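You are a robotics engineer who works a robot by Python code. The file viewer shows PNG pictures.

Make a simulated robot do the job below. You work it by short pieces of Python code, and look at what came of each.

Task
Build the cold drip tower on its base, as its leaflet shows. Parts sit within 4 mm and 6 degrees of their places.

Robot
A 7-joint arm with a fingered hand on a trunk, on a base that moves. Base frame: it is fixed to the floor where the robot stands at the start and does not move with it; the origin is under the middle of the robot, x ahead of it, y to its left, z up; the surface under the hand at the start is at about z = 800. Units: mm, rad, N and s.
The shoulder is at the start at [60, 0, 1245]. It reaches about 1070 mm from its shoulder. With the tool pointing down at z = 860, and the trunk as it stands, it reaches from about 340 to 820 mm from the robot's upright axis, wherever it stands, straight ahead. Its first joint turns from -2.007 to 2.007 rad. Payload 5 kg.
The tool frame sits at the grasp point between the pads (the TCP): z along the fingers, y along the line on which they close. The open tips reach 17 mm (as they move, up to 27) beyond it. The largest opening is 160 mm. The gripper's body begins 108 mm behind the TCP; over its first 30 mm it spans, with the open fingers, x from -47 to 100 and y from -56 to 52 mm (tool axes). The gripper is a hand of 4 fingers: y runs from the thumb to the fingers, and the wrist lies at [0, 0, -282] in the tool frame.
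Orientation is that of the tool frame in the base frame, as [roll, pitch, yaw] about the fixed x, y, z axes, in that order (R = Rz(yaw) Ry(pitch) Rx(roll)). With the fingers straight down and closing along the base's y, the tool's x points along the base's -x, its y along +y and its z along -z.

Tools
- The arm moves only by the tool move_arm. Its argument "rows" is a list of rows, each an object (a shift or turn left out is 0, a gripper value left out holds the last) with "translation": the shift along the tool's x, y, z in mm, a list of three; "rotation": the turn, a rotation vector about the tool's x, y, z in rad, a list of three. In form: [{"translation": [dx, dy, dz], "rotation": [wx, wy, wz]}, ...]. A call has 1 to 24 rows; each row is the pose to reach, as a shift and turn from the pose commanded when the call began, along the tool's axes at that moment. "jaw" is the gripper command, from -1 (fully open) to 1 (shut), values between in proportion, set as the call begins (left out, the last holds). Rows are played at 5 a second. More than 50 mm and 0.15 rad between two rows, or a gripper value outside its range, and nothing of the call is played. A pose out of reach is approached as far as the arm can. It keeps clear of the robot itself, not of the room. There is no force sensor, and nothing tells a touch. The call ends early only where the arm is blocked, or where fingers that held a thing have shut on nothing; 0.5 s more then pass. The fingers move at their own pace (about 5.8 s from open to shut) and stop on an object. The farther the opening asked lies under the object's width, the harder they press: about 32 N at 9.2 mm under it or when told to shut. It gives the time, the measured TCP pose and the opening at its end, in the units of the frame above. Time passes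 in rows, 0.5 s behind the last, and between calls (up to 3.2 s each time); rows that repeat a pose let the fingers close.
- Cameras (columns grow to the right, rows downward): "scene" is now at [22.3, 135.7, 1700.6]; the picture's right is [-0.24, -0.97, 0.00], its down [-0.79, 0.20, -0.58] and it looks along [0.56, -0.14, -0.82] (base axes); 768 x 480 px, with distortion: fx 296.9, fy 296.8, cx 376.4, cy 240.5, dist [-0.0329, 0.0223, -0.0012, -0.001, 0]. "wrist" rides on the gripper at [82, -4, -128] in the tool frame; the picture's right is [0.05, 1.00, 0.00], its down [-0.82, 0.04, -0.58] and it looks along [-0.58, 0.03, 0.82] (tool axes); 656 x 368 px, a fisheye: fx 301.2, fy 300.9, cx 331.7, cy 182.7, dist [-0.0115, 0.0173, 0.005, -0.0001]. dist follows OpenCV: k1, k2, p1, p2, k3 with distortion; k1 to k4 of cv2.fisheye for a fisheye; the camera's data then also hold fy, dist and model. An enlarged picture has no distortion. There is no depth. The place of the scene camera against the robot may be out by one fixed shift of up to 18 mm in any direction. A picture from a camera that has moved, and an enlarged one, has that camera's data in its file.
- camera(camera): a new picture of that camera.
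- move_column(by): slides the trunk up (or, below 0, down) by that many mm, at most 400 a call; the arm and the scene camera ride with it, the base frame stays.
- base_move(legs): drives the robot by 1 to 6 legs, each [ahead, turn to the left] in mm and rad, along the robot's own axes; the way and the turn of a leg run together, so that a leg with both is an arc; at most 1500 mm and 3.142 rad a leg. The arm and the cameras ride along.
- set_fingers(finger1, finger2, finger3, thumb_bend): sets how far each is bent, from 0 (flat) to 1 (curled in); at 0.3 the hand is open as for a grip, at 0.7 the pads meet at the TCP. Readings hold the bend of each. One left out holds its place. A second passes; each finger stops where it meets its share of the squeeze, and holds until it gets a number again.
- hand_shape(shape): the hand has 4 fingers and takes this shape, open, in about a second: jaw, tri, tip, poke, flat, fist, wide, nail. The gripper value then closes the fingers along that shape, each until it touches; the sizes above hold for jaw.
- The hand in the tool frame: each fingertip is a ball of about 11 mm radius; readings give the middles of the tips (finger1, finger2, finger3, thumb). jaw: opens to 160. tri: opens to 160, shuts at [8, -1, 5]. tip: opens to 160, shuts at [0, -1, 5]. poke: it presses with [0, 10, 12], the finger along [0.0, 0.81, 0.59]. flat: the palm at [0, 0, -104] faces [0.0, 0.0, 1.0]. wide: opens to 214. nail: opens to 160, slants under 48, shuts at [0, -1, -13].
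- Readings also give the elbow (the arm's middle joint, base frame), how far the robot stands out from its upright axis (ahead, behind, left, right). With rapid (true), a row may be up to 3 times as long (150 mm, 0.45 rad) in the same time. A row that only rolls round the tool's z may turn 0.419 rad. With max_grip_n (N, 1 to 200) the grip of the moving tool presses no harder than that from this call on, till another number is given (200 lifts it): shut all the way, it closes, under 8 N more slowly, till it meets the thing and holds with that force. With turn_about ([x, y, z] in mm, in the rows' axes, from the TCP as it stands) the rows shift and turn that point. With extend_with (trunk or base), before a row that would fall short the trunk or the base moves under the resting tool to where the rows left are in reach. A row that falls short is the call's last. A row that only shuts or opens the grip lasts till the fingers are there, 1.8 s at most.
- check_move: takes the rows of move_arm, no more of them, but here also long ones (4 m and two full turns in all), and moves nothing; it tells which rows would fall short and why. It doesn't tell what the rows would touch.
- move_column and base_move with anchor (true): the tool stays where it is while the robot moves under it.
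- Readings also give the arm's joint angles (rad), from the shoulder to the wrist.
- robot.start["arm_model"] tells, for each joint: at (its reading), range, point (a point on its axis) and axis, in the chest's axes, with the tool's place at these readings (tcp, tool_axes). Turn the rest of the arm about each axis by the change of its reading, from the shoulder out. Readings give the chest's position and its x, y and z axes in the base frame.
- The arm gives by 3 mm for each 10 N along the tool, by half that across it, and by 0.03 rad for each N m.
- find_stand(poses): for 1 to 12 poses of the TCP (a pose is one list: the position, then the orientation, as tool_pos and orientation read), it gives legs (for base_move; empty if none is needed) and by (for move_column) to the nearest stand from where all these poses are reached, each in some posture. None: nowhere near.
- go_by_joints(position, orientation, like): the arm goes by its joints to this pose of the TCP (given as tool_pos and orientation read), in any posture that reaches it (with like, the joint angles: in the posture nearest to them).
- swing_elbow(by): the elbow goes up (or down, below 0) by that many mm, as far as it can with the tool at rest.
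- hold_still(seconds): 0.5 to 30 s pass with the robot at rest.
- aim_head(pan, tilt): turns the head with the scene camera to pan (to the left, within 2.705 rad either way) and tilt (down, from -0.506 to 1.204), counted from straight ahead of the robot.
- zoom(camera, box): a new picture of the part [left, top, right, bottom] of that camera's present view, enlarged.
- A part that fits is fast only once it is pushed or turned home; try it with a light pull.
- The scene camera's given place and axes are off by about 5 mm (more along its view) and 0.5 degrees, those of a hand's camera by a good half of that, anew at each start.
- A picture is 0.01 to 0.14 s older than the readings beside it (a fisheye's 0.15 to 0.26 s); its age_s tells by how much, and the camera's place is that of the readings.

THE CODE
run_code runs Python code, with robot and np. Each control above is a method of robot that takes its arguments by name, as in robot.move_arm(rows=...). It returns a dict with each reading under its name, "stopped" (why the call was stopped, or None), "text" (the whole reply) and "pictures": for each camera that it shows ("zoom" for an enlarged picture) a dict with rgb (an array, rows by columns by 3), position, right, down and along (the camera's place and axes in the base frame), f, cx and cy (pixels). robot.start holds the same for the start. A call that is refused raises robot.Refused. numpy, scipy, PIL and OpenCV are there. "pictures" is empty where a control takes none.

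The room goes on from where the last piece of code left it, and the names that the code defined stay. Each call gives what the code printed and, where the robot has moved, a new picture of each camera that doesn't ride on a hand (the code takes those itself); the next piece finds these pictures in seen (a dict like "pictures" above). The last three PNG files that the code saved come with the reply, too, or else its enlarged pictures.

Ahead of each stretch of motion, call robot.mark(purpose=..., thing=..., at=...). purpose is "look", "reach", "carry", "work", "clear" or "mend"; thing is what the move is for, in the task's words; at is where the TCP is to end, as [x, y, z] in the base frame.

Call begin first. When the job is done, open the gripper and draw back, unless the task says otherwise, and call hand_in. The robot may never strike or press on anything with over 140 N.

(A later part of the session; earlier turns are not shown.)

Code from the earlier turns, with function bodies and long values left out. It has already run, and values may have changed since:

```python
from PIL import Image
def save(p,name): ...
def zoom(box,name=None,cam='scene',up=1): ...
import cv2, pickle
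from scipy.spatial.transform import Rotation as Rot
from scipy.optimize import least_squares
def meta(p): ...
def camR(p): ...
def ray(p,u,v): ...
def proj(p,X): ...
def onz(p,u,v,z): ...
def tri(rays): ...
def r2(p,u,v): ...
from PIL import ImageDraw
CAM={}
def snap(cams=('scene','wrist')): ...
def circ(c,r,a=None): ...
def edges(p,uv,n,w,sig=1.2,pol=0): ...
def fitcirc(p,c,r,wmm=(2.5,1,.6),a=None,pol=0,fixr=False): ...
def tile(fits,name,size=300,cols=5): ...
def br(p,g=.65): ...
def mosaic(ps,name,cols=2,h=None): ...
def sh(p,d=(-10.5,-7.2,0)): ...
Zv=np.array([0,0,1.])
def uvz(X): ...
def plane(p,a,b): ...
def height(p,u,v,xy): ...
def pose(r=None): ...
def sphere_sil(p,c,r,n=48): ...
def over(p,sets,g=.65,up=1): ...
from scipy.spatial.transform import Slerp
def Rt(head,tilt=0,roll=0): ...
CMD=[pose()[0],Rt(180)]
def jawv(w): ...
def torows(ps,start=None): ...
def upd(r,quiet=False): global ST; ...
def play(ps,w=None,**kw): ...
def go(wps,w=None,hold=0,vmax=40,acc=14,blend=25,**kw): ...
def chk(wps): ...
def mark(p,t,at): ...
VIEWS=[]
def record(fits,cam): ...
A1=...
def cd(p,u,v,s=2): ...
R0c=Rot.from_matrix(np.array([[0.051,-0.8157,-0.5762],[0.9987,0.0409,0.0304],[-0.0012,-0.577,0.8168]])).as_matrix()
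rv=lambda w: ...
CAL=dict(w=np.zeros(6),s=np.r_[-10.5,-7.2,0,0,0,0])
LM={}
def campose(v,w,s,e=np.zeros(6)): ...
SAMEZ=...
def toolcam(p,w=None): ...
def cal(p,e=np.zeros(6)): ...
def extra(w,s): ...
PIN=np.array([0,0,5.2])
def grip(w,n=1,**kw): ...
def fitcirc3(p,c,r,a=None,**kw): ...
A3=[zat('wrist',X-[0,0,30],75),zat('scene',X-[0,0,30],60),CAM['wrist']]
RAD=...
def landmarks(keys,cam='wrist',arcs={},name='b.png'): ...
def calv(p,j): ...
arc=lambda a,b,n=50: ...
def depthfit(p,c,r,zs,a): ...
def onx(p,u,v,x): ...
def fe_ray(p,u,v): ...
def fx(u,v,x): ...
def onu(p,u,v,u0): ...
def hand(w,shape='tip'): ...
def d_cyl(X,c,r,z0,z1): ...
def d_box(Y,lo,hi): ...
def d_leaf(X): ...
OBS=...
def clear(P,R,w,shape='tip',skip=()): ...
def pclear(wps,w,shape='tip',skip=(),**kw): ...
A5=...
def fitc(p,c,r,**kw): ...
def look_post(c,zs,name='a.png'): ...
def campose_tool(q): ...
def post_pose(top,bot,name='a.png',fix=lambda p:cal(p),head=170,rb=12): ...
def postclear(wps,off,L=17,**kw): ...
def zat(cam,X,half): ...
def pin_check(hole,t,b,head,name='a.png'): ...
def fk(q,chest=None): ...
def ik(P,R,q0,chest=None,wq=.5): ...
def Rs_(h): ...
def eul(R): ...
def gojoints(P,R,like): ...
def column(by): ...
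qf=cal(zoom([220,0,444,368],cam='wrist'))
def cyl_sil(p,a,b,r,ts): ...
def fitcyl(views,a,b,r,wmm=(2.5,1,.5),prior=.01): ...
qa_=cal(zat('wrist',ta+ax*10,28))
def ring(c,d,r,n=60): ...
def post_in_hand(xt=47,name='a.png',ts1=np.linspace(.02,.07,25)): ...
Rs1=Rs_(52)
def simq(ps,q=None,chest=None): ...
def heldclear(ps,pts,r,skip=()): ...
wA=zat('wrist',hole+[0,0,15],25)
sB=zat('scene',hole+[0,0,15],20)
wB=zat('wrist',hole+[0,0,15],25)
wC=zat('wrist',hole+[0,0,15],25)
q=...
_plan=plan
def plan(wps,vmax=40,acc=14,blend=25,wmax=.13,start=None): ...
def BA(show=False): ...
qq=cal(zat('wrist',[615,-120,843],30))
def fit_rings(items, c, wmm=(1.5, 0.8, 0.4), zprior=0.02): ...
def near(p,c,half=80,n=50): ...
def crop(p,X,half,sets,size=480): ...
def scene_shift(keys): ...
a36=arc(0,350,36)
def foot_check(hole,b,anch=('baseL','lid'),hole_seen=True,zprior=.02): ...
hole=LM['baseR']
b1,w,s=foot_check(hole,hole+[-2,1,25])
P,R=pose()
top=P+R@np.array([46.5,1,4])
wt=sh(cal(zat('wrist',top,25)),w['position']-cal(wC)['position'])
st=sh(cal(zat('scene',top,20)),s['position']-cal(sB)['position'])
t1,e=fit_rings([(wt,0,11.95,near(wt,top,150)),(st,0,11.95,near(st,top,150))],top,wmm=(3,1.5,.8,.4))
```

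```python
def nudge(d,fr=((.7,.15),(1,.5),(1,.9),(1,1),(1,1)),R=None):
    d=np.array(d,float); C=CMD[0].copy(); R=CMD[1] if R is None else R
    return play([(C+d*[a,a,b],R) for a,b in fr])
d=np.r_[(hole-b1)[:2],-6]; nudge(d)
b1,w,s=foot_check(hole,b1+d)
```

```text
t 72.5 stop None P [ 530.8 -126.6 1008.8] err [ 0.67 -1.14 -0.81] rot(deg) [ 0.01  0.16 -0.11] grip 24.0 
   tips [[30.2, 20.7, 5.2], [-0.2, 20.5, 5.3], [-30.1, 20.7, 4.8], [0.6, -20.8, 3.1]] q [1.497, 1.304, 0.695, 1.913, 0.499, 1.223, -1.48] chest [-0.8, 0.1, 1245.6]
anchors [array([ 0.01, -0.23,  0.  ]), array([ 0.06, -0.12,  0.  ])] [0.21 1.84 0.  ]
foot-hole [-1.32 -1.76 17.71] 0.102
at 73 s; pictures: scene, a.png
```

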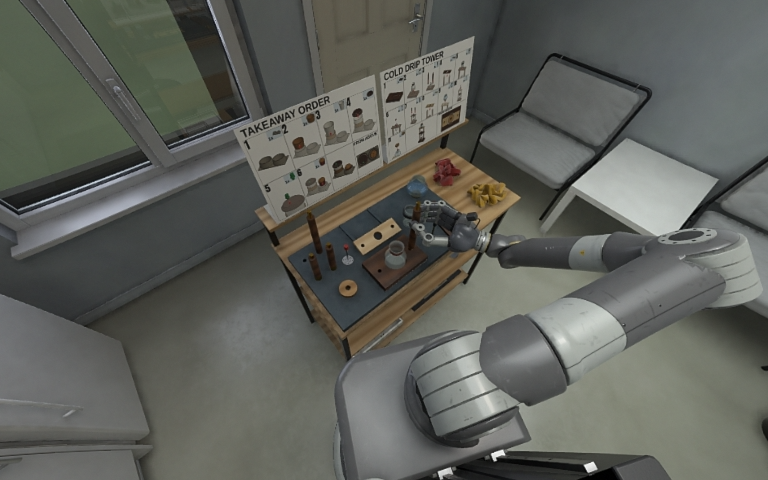

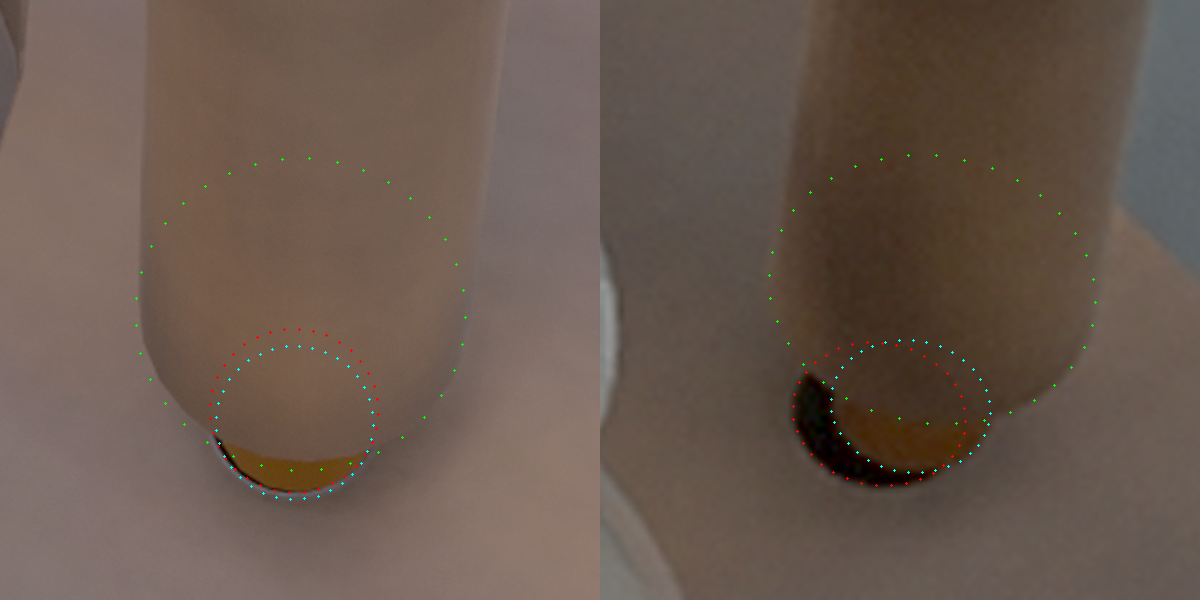

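```python
d=np.array([.9,1.5,0]); nudge(d,fr=((1,1),(1,1)))
b1,w,s=foot_check(hole,b1+d,zprior=.5)
```

```text
t 73.3 stop None P [ 532.  -123.6 1010.1] err [0.97 0.36 0.49] rot(deg) [-0.01  0.33 -0.17] grip 24.0 
   tips [[30.2, 20.7, 5.2], [-0.2, 20.5, 5.3], [-30.1, 20.7, 4.8], [0.6, -20.8, 3.1]] q [1.497, 1.304, 0.696, 1.916, 0.503, 1.218, -1.48] chest [-0.8, 0.1, 1245.6]
anchors [array([ 0.07, -0.31,  0.  ]), array([ 0.12, -0.15,  0.  ])] [-1.21  0.18  0.  ]
foot-hole [-0.46 -0.08 17.81] 0.051
at 73 s; pictures: scene, a.png
```

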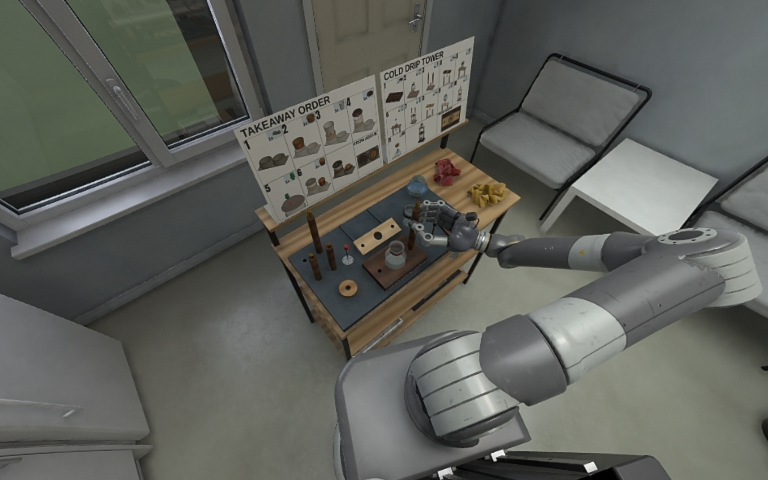

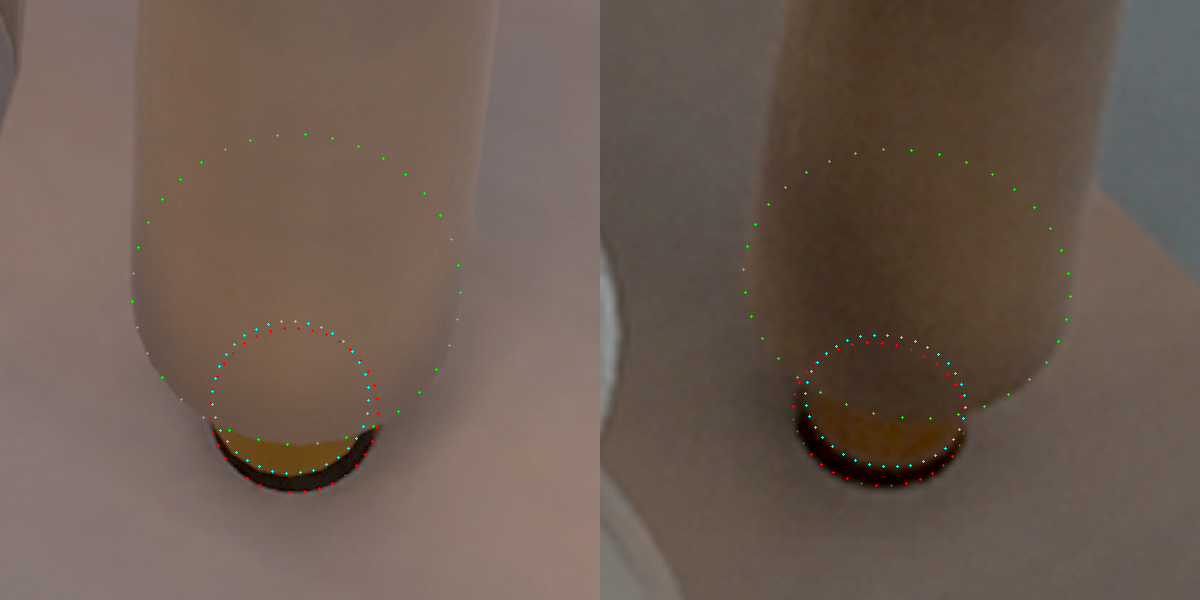

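```python
d=np.array([.35,.05,-4.5]); nudge(d,fr=((1,.15),(1,.45),(1,.8),(1,1),(1,1)))
b1,w,s=foot_check(hole,b1+d,hole_seen=False)
```

```text
t 74.5 stop None P [ 531.4 -123.3 1005.6] err [0.02 0.61 0.49] rot(deg) [ 0.    0.22 -0.17] grip 24.1 
   tips [[30.2, 20.7, 5.2], [-0.2, 20.5, 5.3], [-30.1, 20.7, 4.8], [0.6, -20.8, 3.1]] q [1.494, 1.312, 0.693, 1.909, 0.499, 1.22, -1.482] chest [-0.8, 0.2, 1245.6]
foot-hole [1.62 1.08 9.78] 0.08
at 75 s; pictures: scene, a.png
```

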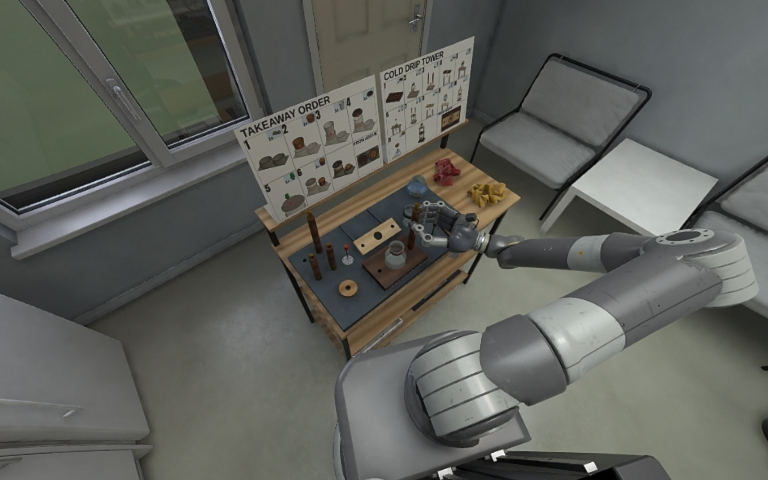

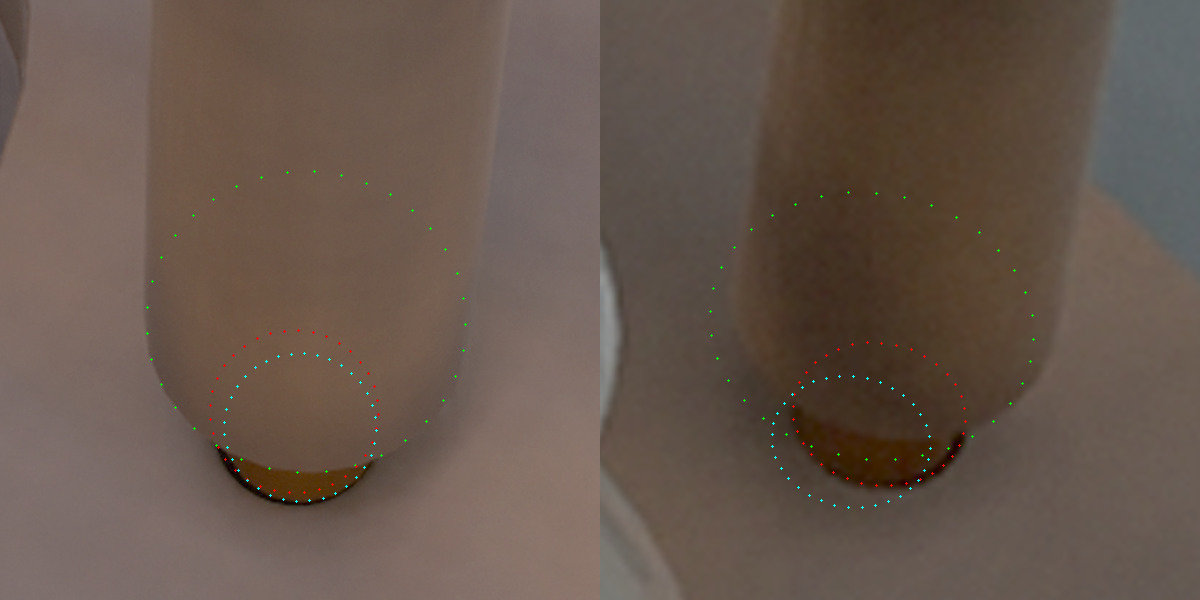

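```python
def top_state(c_tool,name='a.png'):
    snap(); P,R=CMD; top=P+R@c_tool
    wt=zat('wrist',top,25); tc=toolcam(wt); q=dict(wt); Rr=R@camR(tc); q.update(position=P+R@tc['position'],right=Rr[:,0],down=Rr[:,1],along=Rr[:,2])
    f=fitcirc3(q,top,11.95,a=near(q,top,150),wmm=(2,1,.4)); st=cal(zat('scene',top,20)); g=fitcirc(st,top,11.95,a=near(st,top,150),wmm=(3,1.5,.6),fixr=True)
    o=st['position']; d=g['c']-o; t=((hole[:2]-o[:2])@d[:2])/(d[:2]@d[:2])
    print('top in tool',(f['c3']-P)@R,'dir',f['d']/f['d'][2]*137,'| scene: over hole at',o+d*t-hole)
    s=cal(zat('scene',hole+[0,0,15],20)); w=cal(zat('wrist',hole+[0,0,15],25))
    mosaic([crop(q,f['c3'],22,[circ(f['c3'],11.95,a36)],380),crop(st,top,22,[circ(g['c'],11.95,a36)],380),crop(w,hole+[0,0,10],22,[],380),crop(s,hole+[0,0,10],22,[circ(hole,11.95,a36)],380)],name,cols=4)
ct=np.array([46,1.5,4.]); top_state(ct,'b.png')
nudge([0,0,-3],fr=((1,.4),(1,.9),(1,1))); top_state(ct)
```

```text
top in tool [46.61  0.98  5.84] dir [  4.16 -51.3  137.  ] | scene: over hole at [  0.41   0.82 200.97]
t 75.3 stop None P [ 532.6 -123.4 1003. ] err [1.22 0.51 0.89] rot(deg) [0.03 0.22 0.  ] grip 24.1 
   tips [[30.2, 20.7, 5.2], [-0.2, 20.5, 5.3], [-30.1, 20.7, 4.8], [0.6, -20.8, 3.1]] q [1.492, 1.319, 0.689, 1.904, 0.497, 1.22, -1.484] chest [-0.8, 0.1, 1245.6]
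top in tool [46.49  0.96  6.35] dir [  4.12 -51.32 137.  ] | scene: over hole at [  0.3   0.6 198.2]
at 75 s; pictures: scene, b.png, a.png
```

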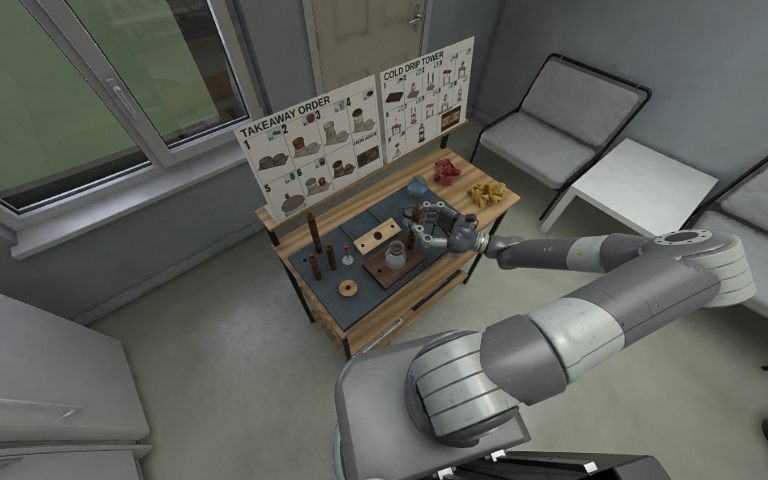

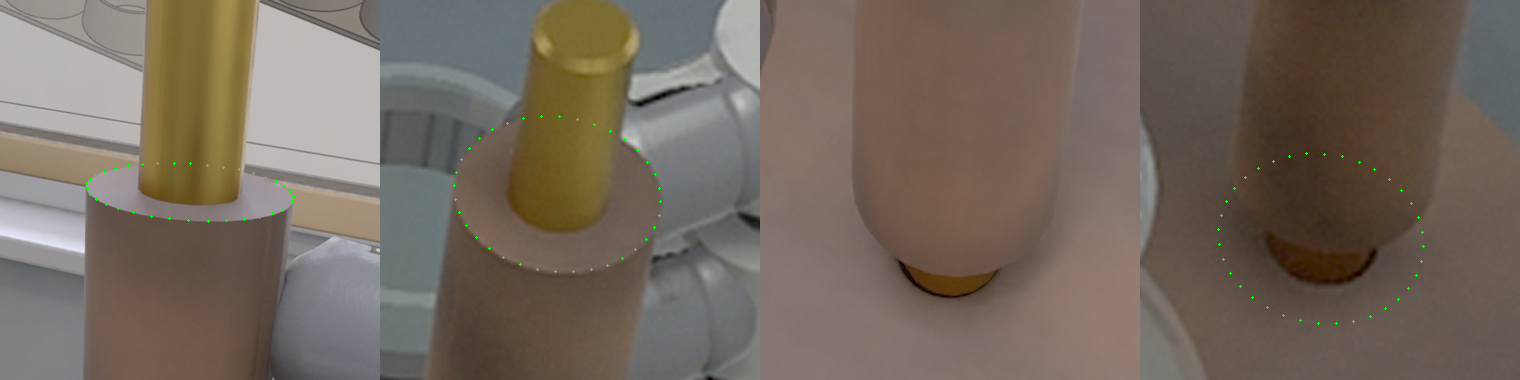

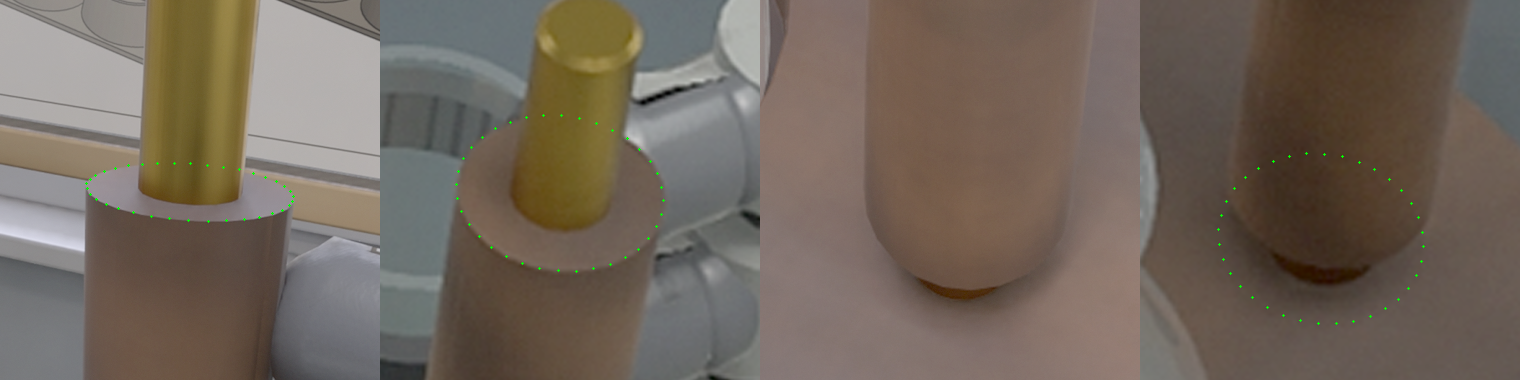

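```python
mark('work','long post',CMD[0]-[0,0,11.5])
nudge([0,0,-11.5],fr=((1,.2),(1,.5),(1,.75),(1,.92),(1,1),(1,1))); top_state(ct)
```

```text
t 76.5 stop None P [ 530.7 -125.5  991.3] err [-0.68 -1.59  0.69] rot(deg) [0.04 0.27 0.  ] grip 24.0 
   tips [[30.2, 20.7, 5.2], [-0.2, 20.5, 5.3], [-30.1, 20.7, 4.8], [0.6, -20.8, 3.1]] q [1.487, 1.342, 0.681, 1.885, 0.489, 1.222, -1.491] chest [-0.8, 0.2, 1245.6]
top in tool [47.48  0.89  3.09] dir [  4.21 -51.45 137.  ] | scene: over hole at [  0.2    0.41 187.97]
at 77 s; pictures: scene, a.png
```

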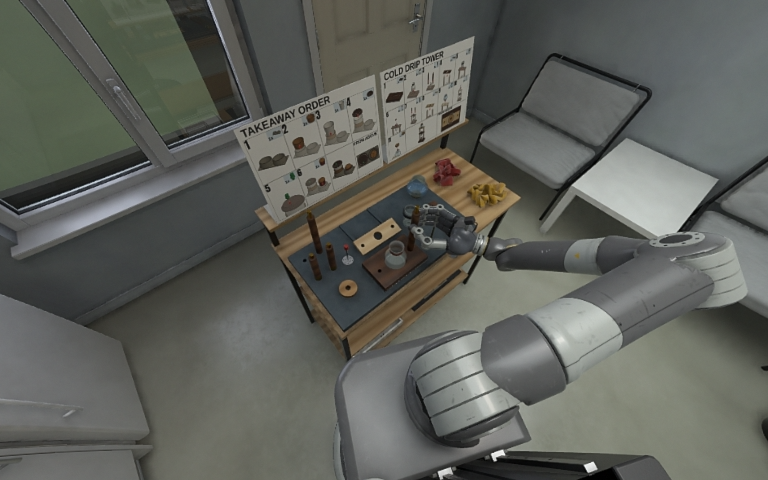

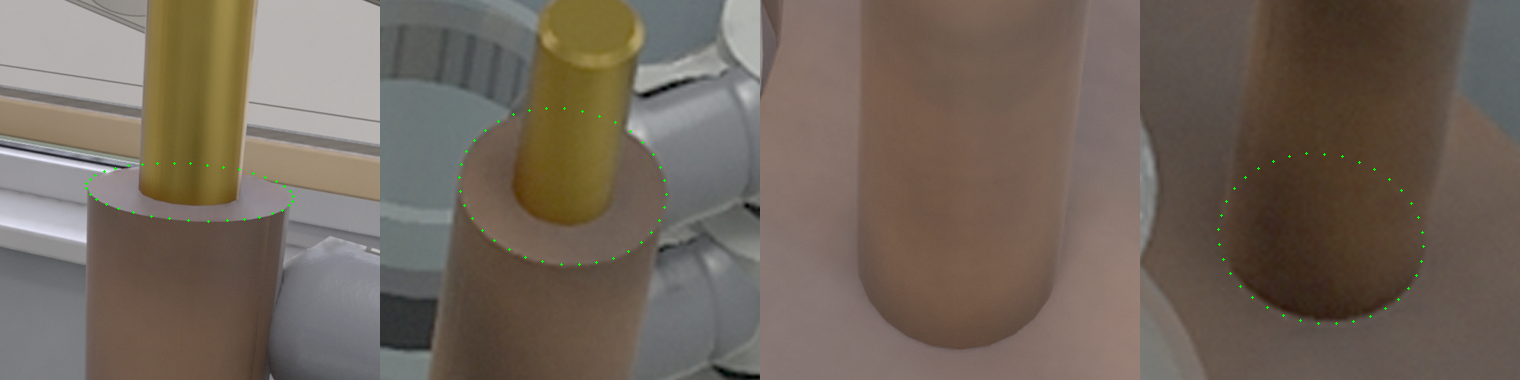

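```python
nudge([0,0,-3.5],fr=((1,.5),(1,1),(1,1))); top_state(ct,'b.png')
mark('work','long post',CMD[0]+[0,0,5.5])
nudge([0,0,5.5],fr=((1,.5),(1,.9),(1,1),(1,1))); top_state(ct)
```

```text
t 77.2 stop None P [ 532.1 -123.   990.1] err [0.72 0.91 2.99] rot(deg) [ 0.15  0.07 -0.11] grip 24.0 
   tips [[30.2, 20.7, 5.2], [-0.2, 20.5, 5.3], [-30.1, 20.7, 4.8], [0.6, -20.8, 3.1]] q [1.485, 1.347, 0.681, 1.883, 0.489, 1.222, -1.494] chest [-0.5, -0.2, 1246.4]
top in tool [47.66  0.78  4.06] dir [  4.07 -51.95 137.  ] | scene: over hole at [  0.6    1.21 187.23]
t 78.1 stop None P [ 533.1 -124.8  991.4] err [ 1.72 -0.89 -1.21] rot(deg) [ 0.01  0.27 -0.06] grip 24.0 
   tips [[30.2, 20.7, 5.2], [-0.2, 20.5, 5.3], [-30.1, 20.7, 4.8], [0.6, -20.8, 3.1]] q [1.485, 1.34, 0.681, 1.887, 0.489, 1.22, -1.489] chest [0.9, -1.0, 1245.9]
top in tool [46.87  1.    5.13] dir [  4.22 -51.37 137.  ] | scene: over hole at [  0.47   0.94 189.31]
at 78 s; pictures: scene, b.png, a.png
```

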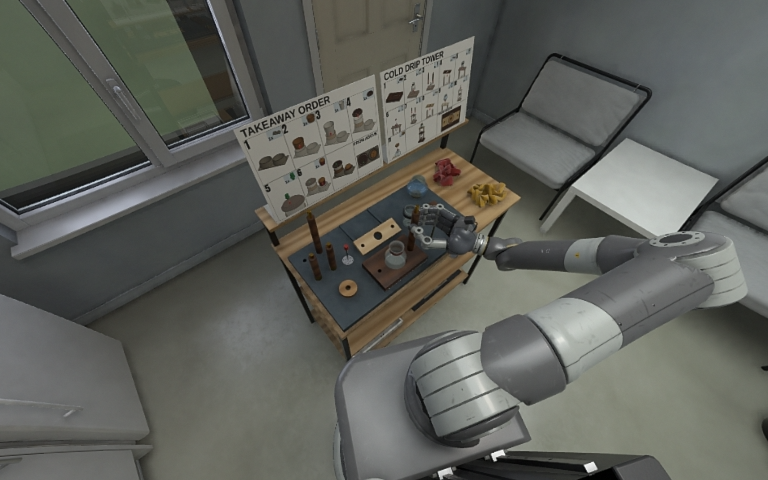

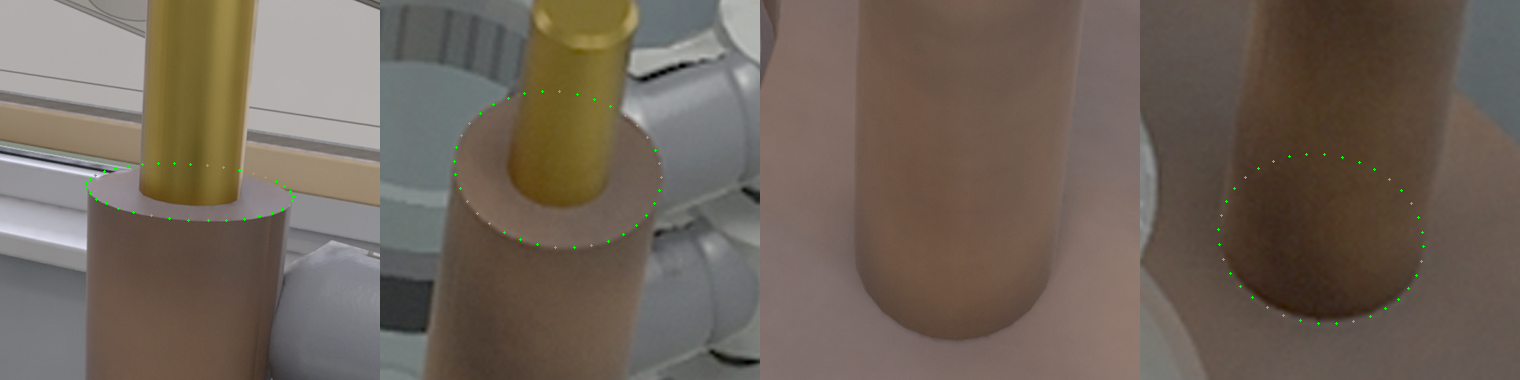

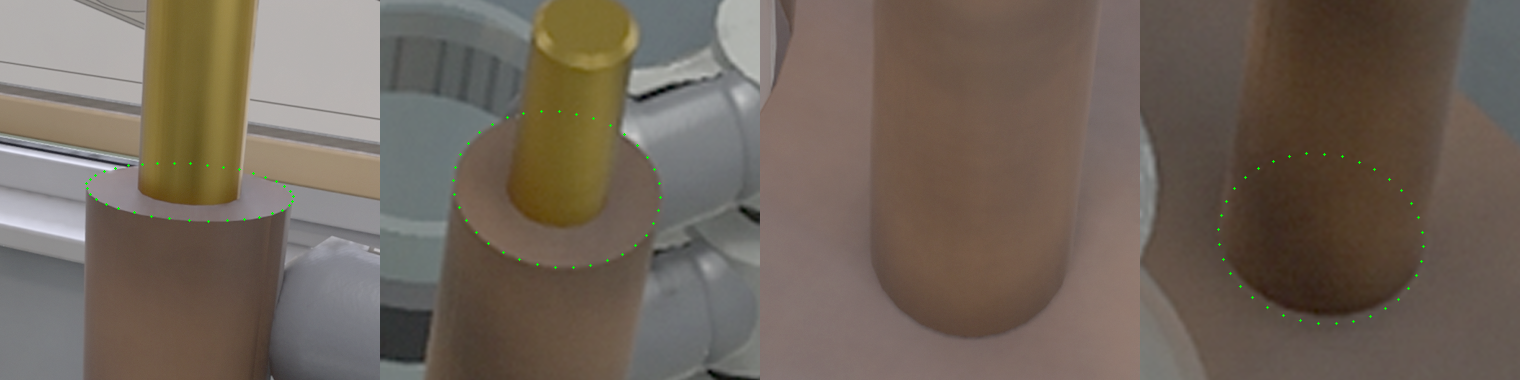

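```python
mark('work','long post',CMD[0]-[0,0,8])
C=CMD[0].copy(); play([(C-[0,0,d],CMD[1]) for d in (2.5,5,7,8,8)],w=12,max_grip_n=32); top_state(ct,'b.png')
sP=cal(zat('scene',hole+[0,0,5],20)); wP=cal(zat('wrist',hole+[0,0,5],25)); wP2=cal(zat('wrist',[590,-118,851],30)); dsP=scene_shift(('baseL','lid'))[0]
mark('work','long post',CMD[0]+[0,0,8])
nudge([0,0,8],fr=((1,.5),(1,.85),(1,1),(1,1))); top_state(ct)
sQ=cal(zat('scene',hole+[0,0,5],20))
mosaic([crop(sh(sP,dsP),hole,18,[circ(hole,11.95,a36)],500),crop(sQ,hole,18,[circ(hole,11.95,a36)],500),crop(wP,hole,18,[circ(hole,11.95,a36)],500),crop(wP2,LM['base c far R'],18,[[LM['base c far R']]],500)],'c.png')
```

```text
t 79.2 stop None P [ 531.2 -123.2  990.3] err [-0.18  0.71  5.69] rot(deg) [ 0.33 -0.05 -0.06] grip 23.7 
   tips [[30.2, 20.7, 5.2], [-0.2, 20.5, 5.3], [-30.1, 20.7, 4.8], [0.6, -20.8, 3.1]] q [1.485, 1.353, 0.679, 1.88, 0.485, 1.227, -1.494] chest [-1.6, 0.7, 1246.9]
top in tool [47.09  0.94  5.93] dir [  4.15 -51.85 137.  ] | scene: over hole at [  0.29   0.58 186.47]
t 80.1 stop None P [ 531.3 -125.6  992.3] err [-0.08 -1.69 -0.31] rot(deg) [ 0.01  0.1  -0.06] grip 23.7 
   tips [[30.2, 20.7, 5.2], [-0.2, 20.5, 5.3], [-30.1, 20.7, 4.8], [0.6, -20.8, 3.1]] q [1.489, 1.34, 0.681, 1.888, 0.487, 1.222, -1.491] chest [-0.1, 1.0, 1245.6]
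top in tool [46.78  0.89  5.07] dir [  4.1  -51.27 137.  ] | scene: over hole at [  0.     0.01 187.29]
at 80 s; pictures: scene, b.png, a.png, c.png
```

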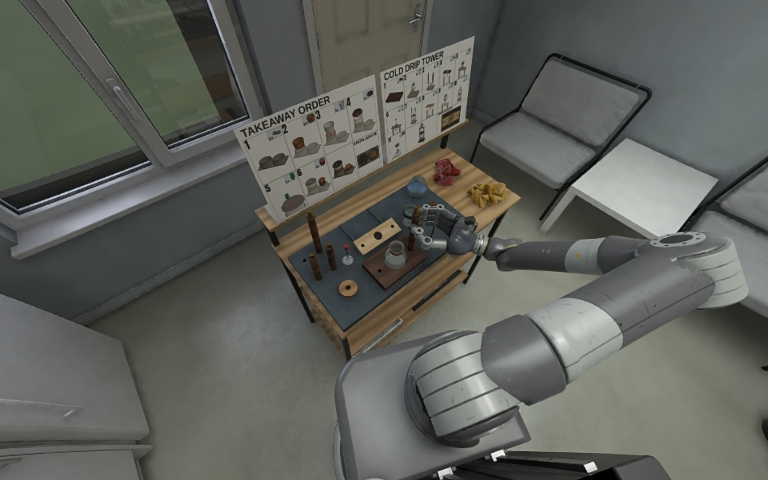

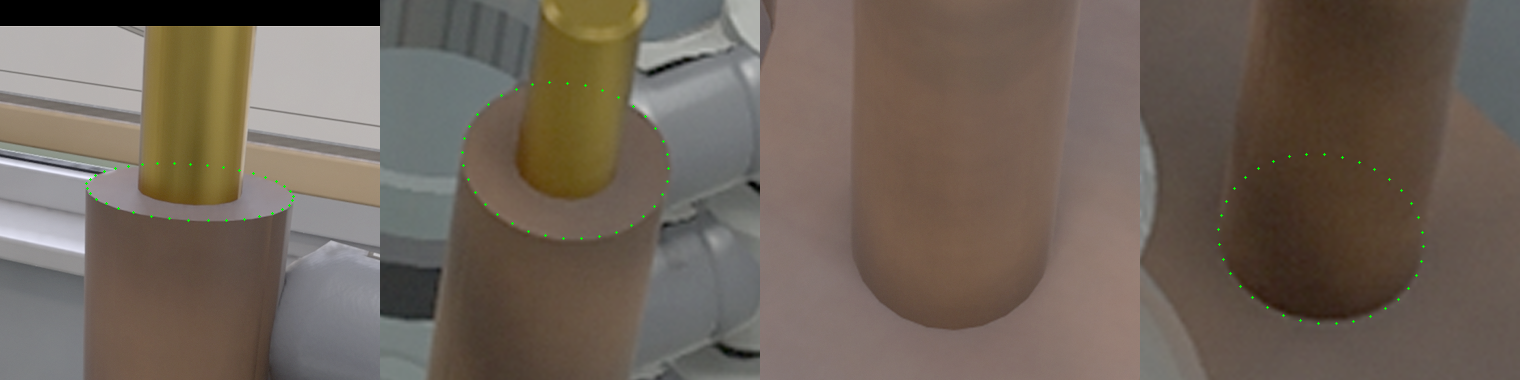

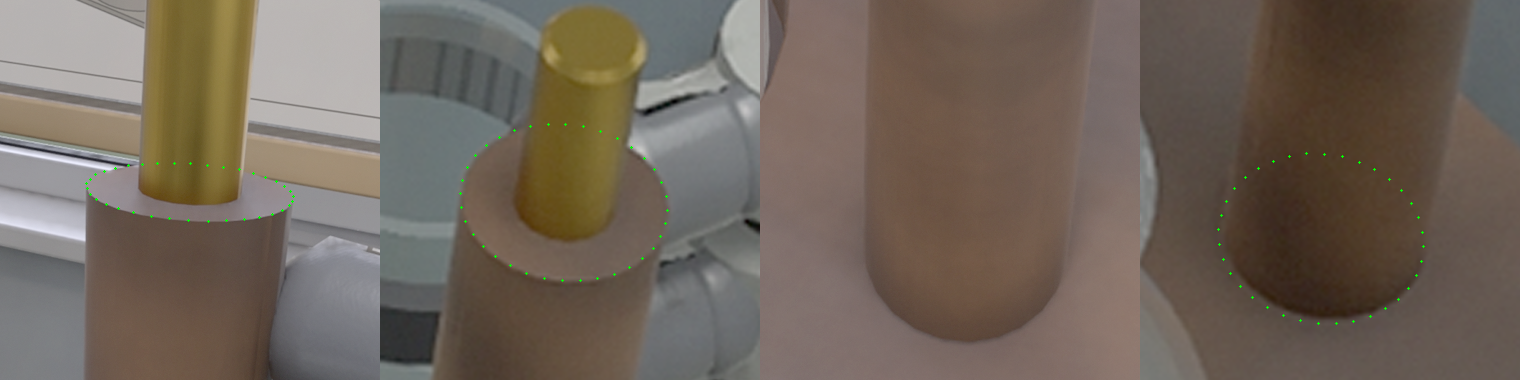

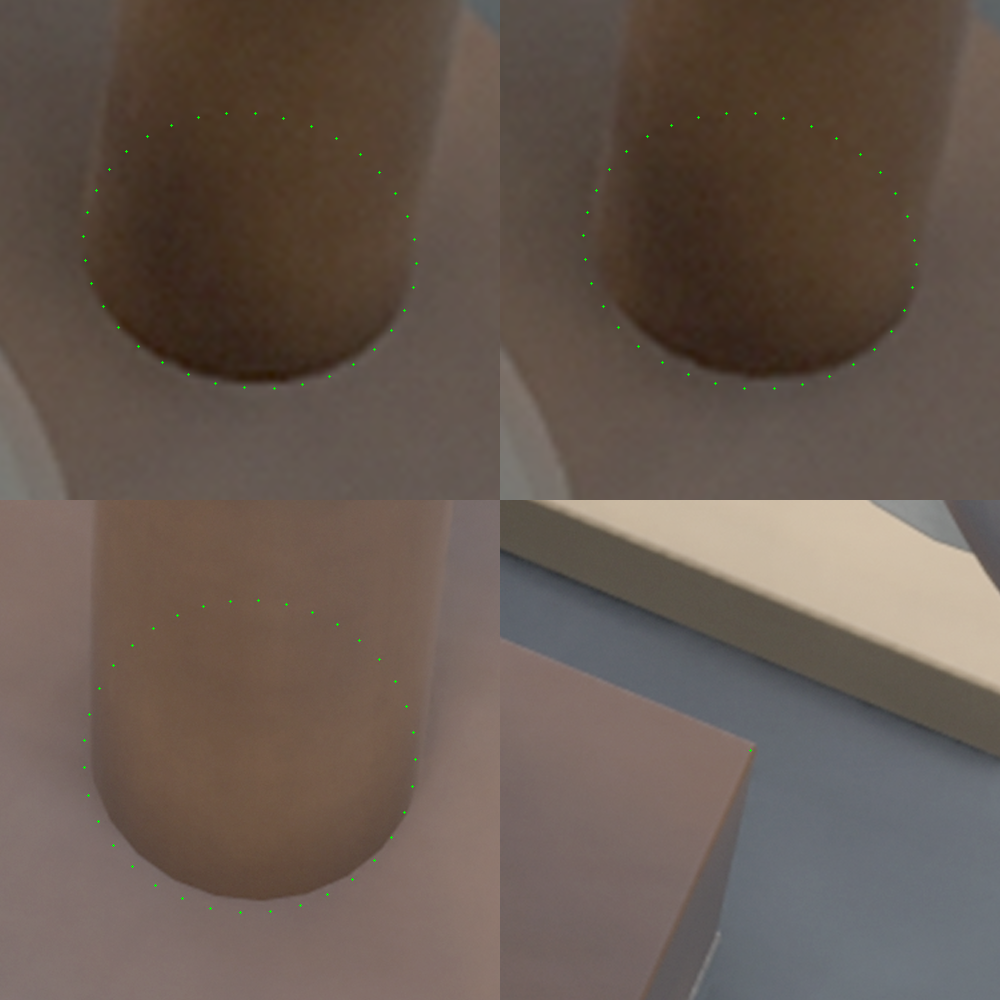

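```python
def postobs(c,zs,zt): c=np.array(c); return lambda X:np.minimum(d_cyl(X,c,12,800,zs),d_cyl(X,c,6,800,zt))
OBS['postR']=postobs(LM['baseR'],1038,1067)
for tilt in (8,12,16):
    print(tilt,[(h,)+clear(np.r_[LM['long1s'][:2],993]-Rt(h,tilt,-2.6)@PIN,Rt(h,tilt,-2.6),40,'jaw',skip=('long1',)) for h in (190,205,215,225)])
Rp=Rt(210,14,-2.6); Gp=np.r_[LM['long1s'][:2],993]-Rp@PIN
C=CMD[0]-[0,0,2]; back=C-Rs1[:,2]*50+[0,0,12]
Rm=Slerp([0,1],Rot.from_matrix([Rs1,Rp]))([.3,.9]).as_matrix()
wps=[(back,Rs1),(back+[0,20,110],Rm[0]),([560,130,1115],Rm[1]),(Gp-Rp[:,2]*75,Rp),(Gp,Rp)]
ps=plan(wps,40,10,25,wmax=.135,start=(C,Rs1)); print(len(ps)); print([clear(p,R,46,'jaw') for p,R in ps]); print(simq(ps))
```

```text
8 [(190, 1.3, 'leaf'), (205, 11.7, 'board'), (215, 17.1, 'board'), (225, 23.3, 'board')]
12 [(190, 3.4, 'leaf'), (205, 12.9, 'board'), (215, 18.1, 'board'), (225, 24.1, 'board')]
16 [(190, 5.6, 'leaf'), (205, 14.3, 'board'), (215, 19.3, 'board'), (225, 25.2, 'board')]
30
[(10.9, 'postR'), (16.1, 'postR'), (29.4, 'postR'), (31.0, 'postR'), (25.6, 'postR'), (25.2, 'postR'), (20.7, 'postR'), (22.4, 'postR'), (25.7, 'postR'), (33.2, 'postR'), (34.6, 'postR'), (36.2, 'postR'), (29.3, 'postR'), (29.2, 'postR'), (26.8, 'postR'), (28.4, 'postR'), (39.2, 'postR'), (56.5, 'postR'), (77.7, 'postR'), (99.5, 'postR'), (100.2, 'long1'), (89.9, 'long1'), (80.2, 'long1'), (56.7, 'long1'), (35.3, 'long1'), (17.0, 'long1'), (11.1, 'long1'), (10.6, 'long1'), (10.8, 'long1'), (10.8, 'long1')]
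[[ 1.49  1.34  0.68  1.88  0.47  1.24 -1.49  0.  ]
 [ 1.51  1.33  0.67  1.88  0.44  1.27 -1.49  0.  ]
 [ 1.54  1.3   0.66  1.86  0.4   1.32 -1.48  0.  ]
 [ 1.54  1.27  0.68  1.85  0.32  1.37 -1.5   0.  ]
 [ 1.53  1.24  0.71  1.82  0.25  1.4  -1.53  0.  ]
 [ 1.51  1.2   0.75  1.8   0.17  1.44 -1.57  0.  ]
 [ 1.5   1.17  0.79  1.78  0.1   1.48 -1.61  0.  ]
 [ 1.49  1.13  0.82  1.77  0.03  1.51 -1.65  0.  ]
 [ 1.47  1.09  0.86  1.75 -0.04  1.55 -1.69  0.  ]
 [ 1.46  1.05  0.9   1.74 -0.09  1.56 -1.73  0.  ]
 [ 1.42  1.02  0.93  1.75 -0.13  1.53 -1.76  0.  ]
 [ 1.39  0.99  0.96  1.77 -0.15  1.48 -1.79  0.  ]
 [ 1.35  0.96  0.99  1.79 -0.18  1.43 -1.81  0.  ]
 [ 1.32  0.93  1.02  1.81 -0.21  1.38 -1.83  0.  ]
 [ 1.28  0.89  1.05  1.84 -0.23  1.33 -1.84  0.  ]
 [ 1.24  0.85  1.07  1.86 -0.26  1.27 -1.85  0.  ]
 [ 1.19  0.81  1.1   1.88 -0.28  1.22 -1.85  0.  ]
 [ 1.14  0.77  1.12  1.9  -0.31  1.16 -1.84  0.  ]
 [ 1.09  0.72  1.13  1.91 -0.35  1.11 -1.83  0.  ]
 [ 1.03  0.68  1.14  1.93 -0.38  1.05 -1.81  0.  ]
 [ 0.96  0.63  1.14  1.94 -0.43  1.   -1.79  0.  ]
 [ 0.89  0.59  1.13  1.96 -0.48  0.95 -1.76  0.  ]
 [ 0.79  0.55  1.1   1.96 -0.54  0.91 -1.72  0.  ]
 [ 0.65  0.57  1.02  1.94 -0.65  0.85 -1.65  0.  ]
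 [ 0.51  0.59  0.93  1.92 -0.77  0.8  -1.58  0.  ]
 [ 0.42  0.64  0.86  1.91 -0.84  0.74 -1.51  0.  ]
 [ 0.38  0.69  0.81  1.9  -0.87  0.7  -1.47  0.  ]
 [ 0.35  0.71  0.78  1.89 -0.89  0.67 -1.44  0.  ]
 [ 0.34  0.72  0.77  1.89 -0.9   0.66 -1.43  0.  ]
 [ 0.34  0.72  0.77  1.89 -0.9   0.66 -1.43  0.  ]]
at 80 s; pictures: none, as the robot has not moved
```

```python
mark('clear','long post',C)
play([(C,Rs1)]); grip(46)
back=C-Rs1[:,2]*58+[0,0,12]
Rp=Rt(214,12,-2.6); Gp=np.r_[LM['long1s'][:2],993]-Rp@PIN
wps=[(back,Rs1),(back+[0,20,115],Rm[0]),([560,130,1115],Rm[1]),(Gp-Rp[:,2]*75,Rp),(Gp,Rp)]
print(pclear(wps,46,'jaw'))
mark('reach','long post',Gp)
play(plan(wps,40,10,25,wmax=.135))
snap()
t0,b0,P,R=post_pose(LM['long1s'],LM['long1s']-[0,0,186],head=214)
mosaic([zat('scene',LM['baseR']+[0,0,100],110),CAM['wrist']],'b.png')
```

```text
t 80.6 stop None P [ 531.2 -123.   991.5] err [-0.18  0.91  0.89] rot(deg) [ 0.05  0.15 -0.23] grip 23.7 
   tips [[30.2, 20.7, 5.2], [-0.2, 20.5, 5.3], [-30.1, 20.7, 4.8], [0.6, -20.8, 3.1]] q [1.487, 1.344, 0.681, 1.887, 0.489, 1.22, -1.492] chest [-0.2, 0.9, 1245.8]
t 81.9 stop None P [ 531.2 -123.   991.1] err [-0.18  0.91  0.49] rot(deg) [ 0.01  0.33 -0.11] grip 44.4 
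   tips [[30.1, 33.5, 6.4], [1.2, 32.7, 6.8], [-30.3, 32.8, 6.1], [0.2, -35.5, 4.4]] q [1.487, 1.344, 0.681, 1.887, 0.489, 1.22, -1.492] chest [-0.2, 0.9, 1245.8]
(10.3, 'long1')
t 85.4 stop None P [ 521.4  -38.8 1115.2] err [-0.06 -1.28 -1.36] rot(deg) [-0.01 -0.15  0.06] grip 44.7 
   tips [[30.1, 33.5, 6.4], [1.2, 32.7, 6.8], [-30.3, 32.8, 6.1], [-1.0, -36.8, 3.5]] q [1.29, 0.885, 1.059, 1.838, -0.243, 1.335, -1.845] chest [-0.4, 0.8, 1245.8]
t 88.5 stop None P [617.8 181.5 998.3] err [ 1.13 -0.23  0.22] rot(deg) [0.14 0.11 0.26] grip 44.7 
   tips [[30.1, 33.5, 6.4], [1.2, 32.7, 6.8], [-30.3, 32.8, 6.1], [-1.0, -36.8, 3.5]] q [0.347, 0.752, 0.792, 1.843, -0.89, 0.74, -1.559] chest [0.0, 1.3, 1245.8]
top [ 616.67  182.96 1008.43] bottom [617.15 183.52 822.43] res 0.02 | in hand [-2.8   2.79 -9.96] [ 35.15  -5.77 171.93] pinch off [-1.51  1.47 15.52]
at 89 s; pictures: scene, a.png, b.png
```

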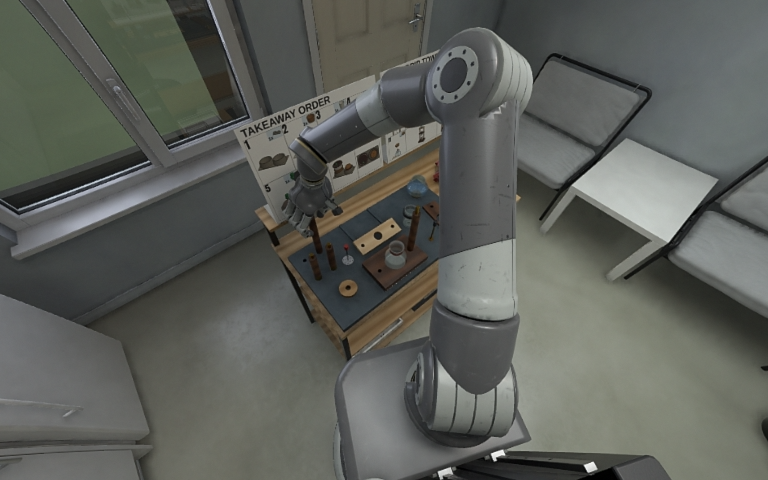

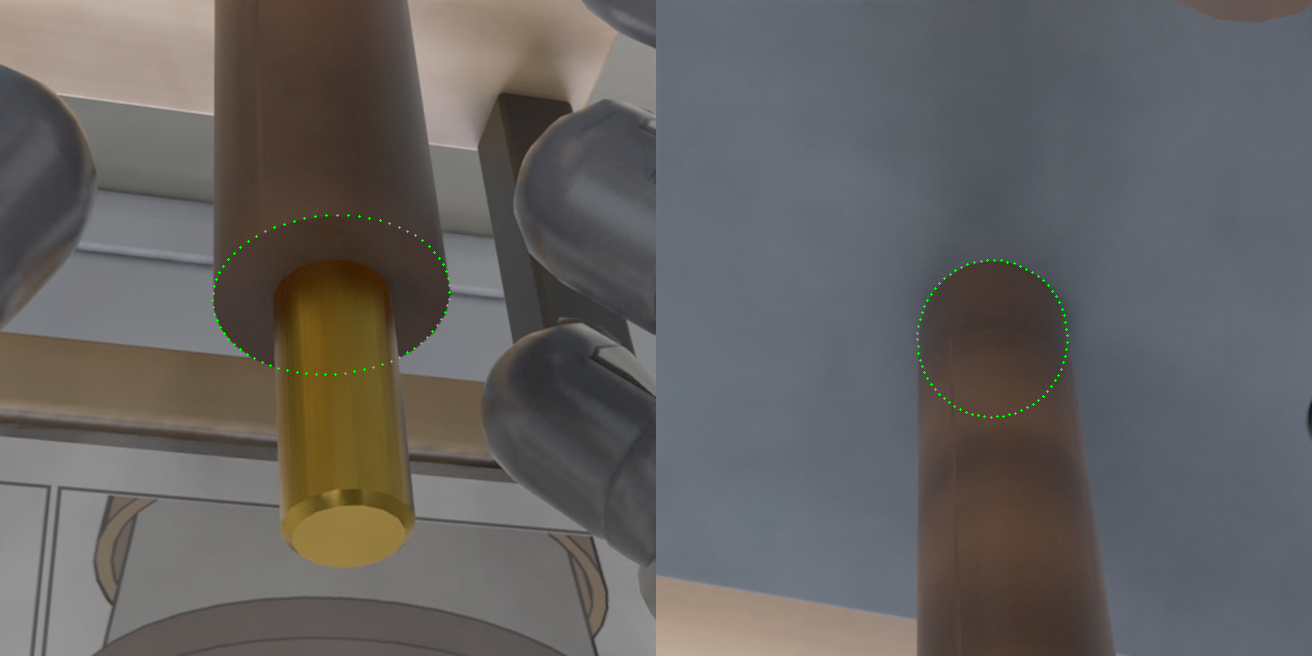

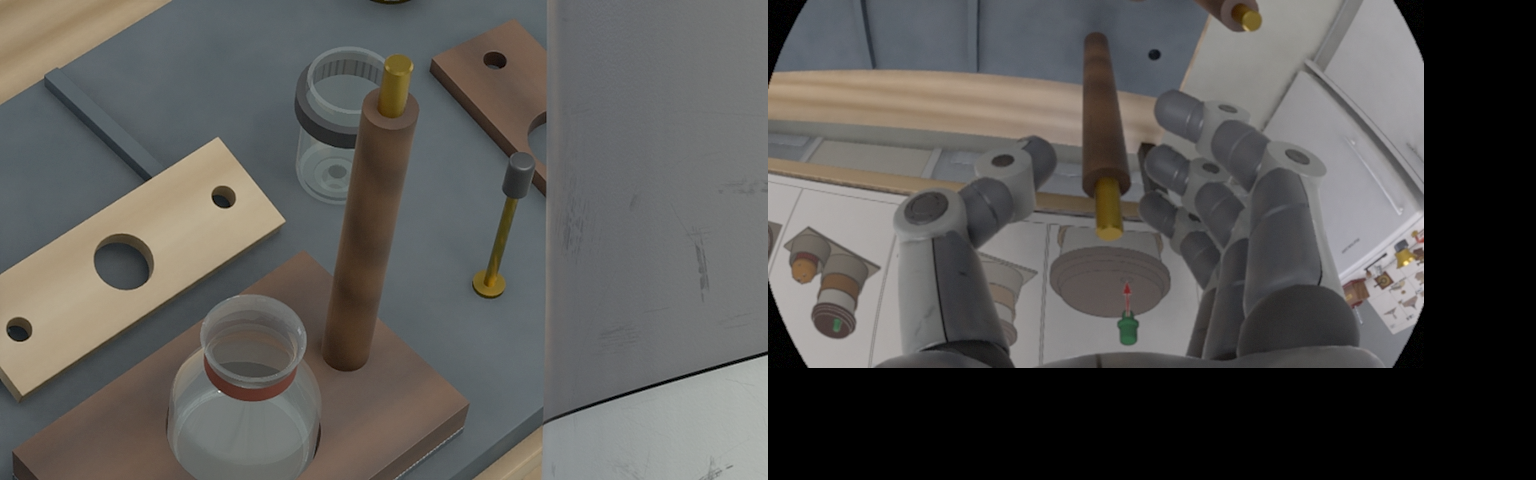

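```python
T=CMD[0]+[-1.4,1.5,0]
play([(T,Rp)],w=0,max_grip_n=20); grip(0)
snap(); t0,b0,P,R=post_pose(LM['long1s'],LM['long1s']-[0,0,186],head=214)
mosaic([CAM['wrist']],'b.png',cols=1,h=736)
```

```text
t 89.2 stop None P [616.1 182.5 997.3] err [ 0.83 -0.73 -0.78] rot(deg) [ 0.11 -0.05  0.23] grip 31.1 
   tips [[30.3, 26.4, 5.6], [0.3, 25.4, 5.8], [-29.7, 26.4, 6.1], [-0.8, -28.1, 4.5]] q [0.346, 0.749, 0.791, 1.848, -0.89, 0.735, -1.552] chest [0.0, 1.2, 1245.8]
t 90.0 stop None P [616.1 182.3 997.5] err [ 0.83 -0.93 -0.58] rot(deg) [ 0.11 -0.05  0.23] grip 15.3 
   tips [[29.0, 15.2, 5.4], [-0.4, 22.3, 7.9], [-30.0, 13.7, 6.1], [0.4, -22.8, 3.9]] q [0.346, 0.749, 0.792, 1.848, -0.89, 0.735, -1.552] chest [-0.1, 1.2, 1245.8]
top [ 616.79  182.34 1010.79] bottom [616.59 182.15 824.79] res 0.03 | in hand [ -3.78   0.43 -12.21] [ 35.41  -8.08 169.42] pinch off [ 0.26 -0.29 17.82]
at 90 s; pictures: scene, a.png, b.png
```

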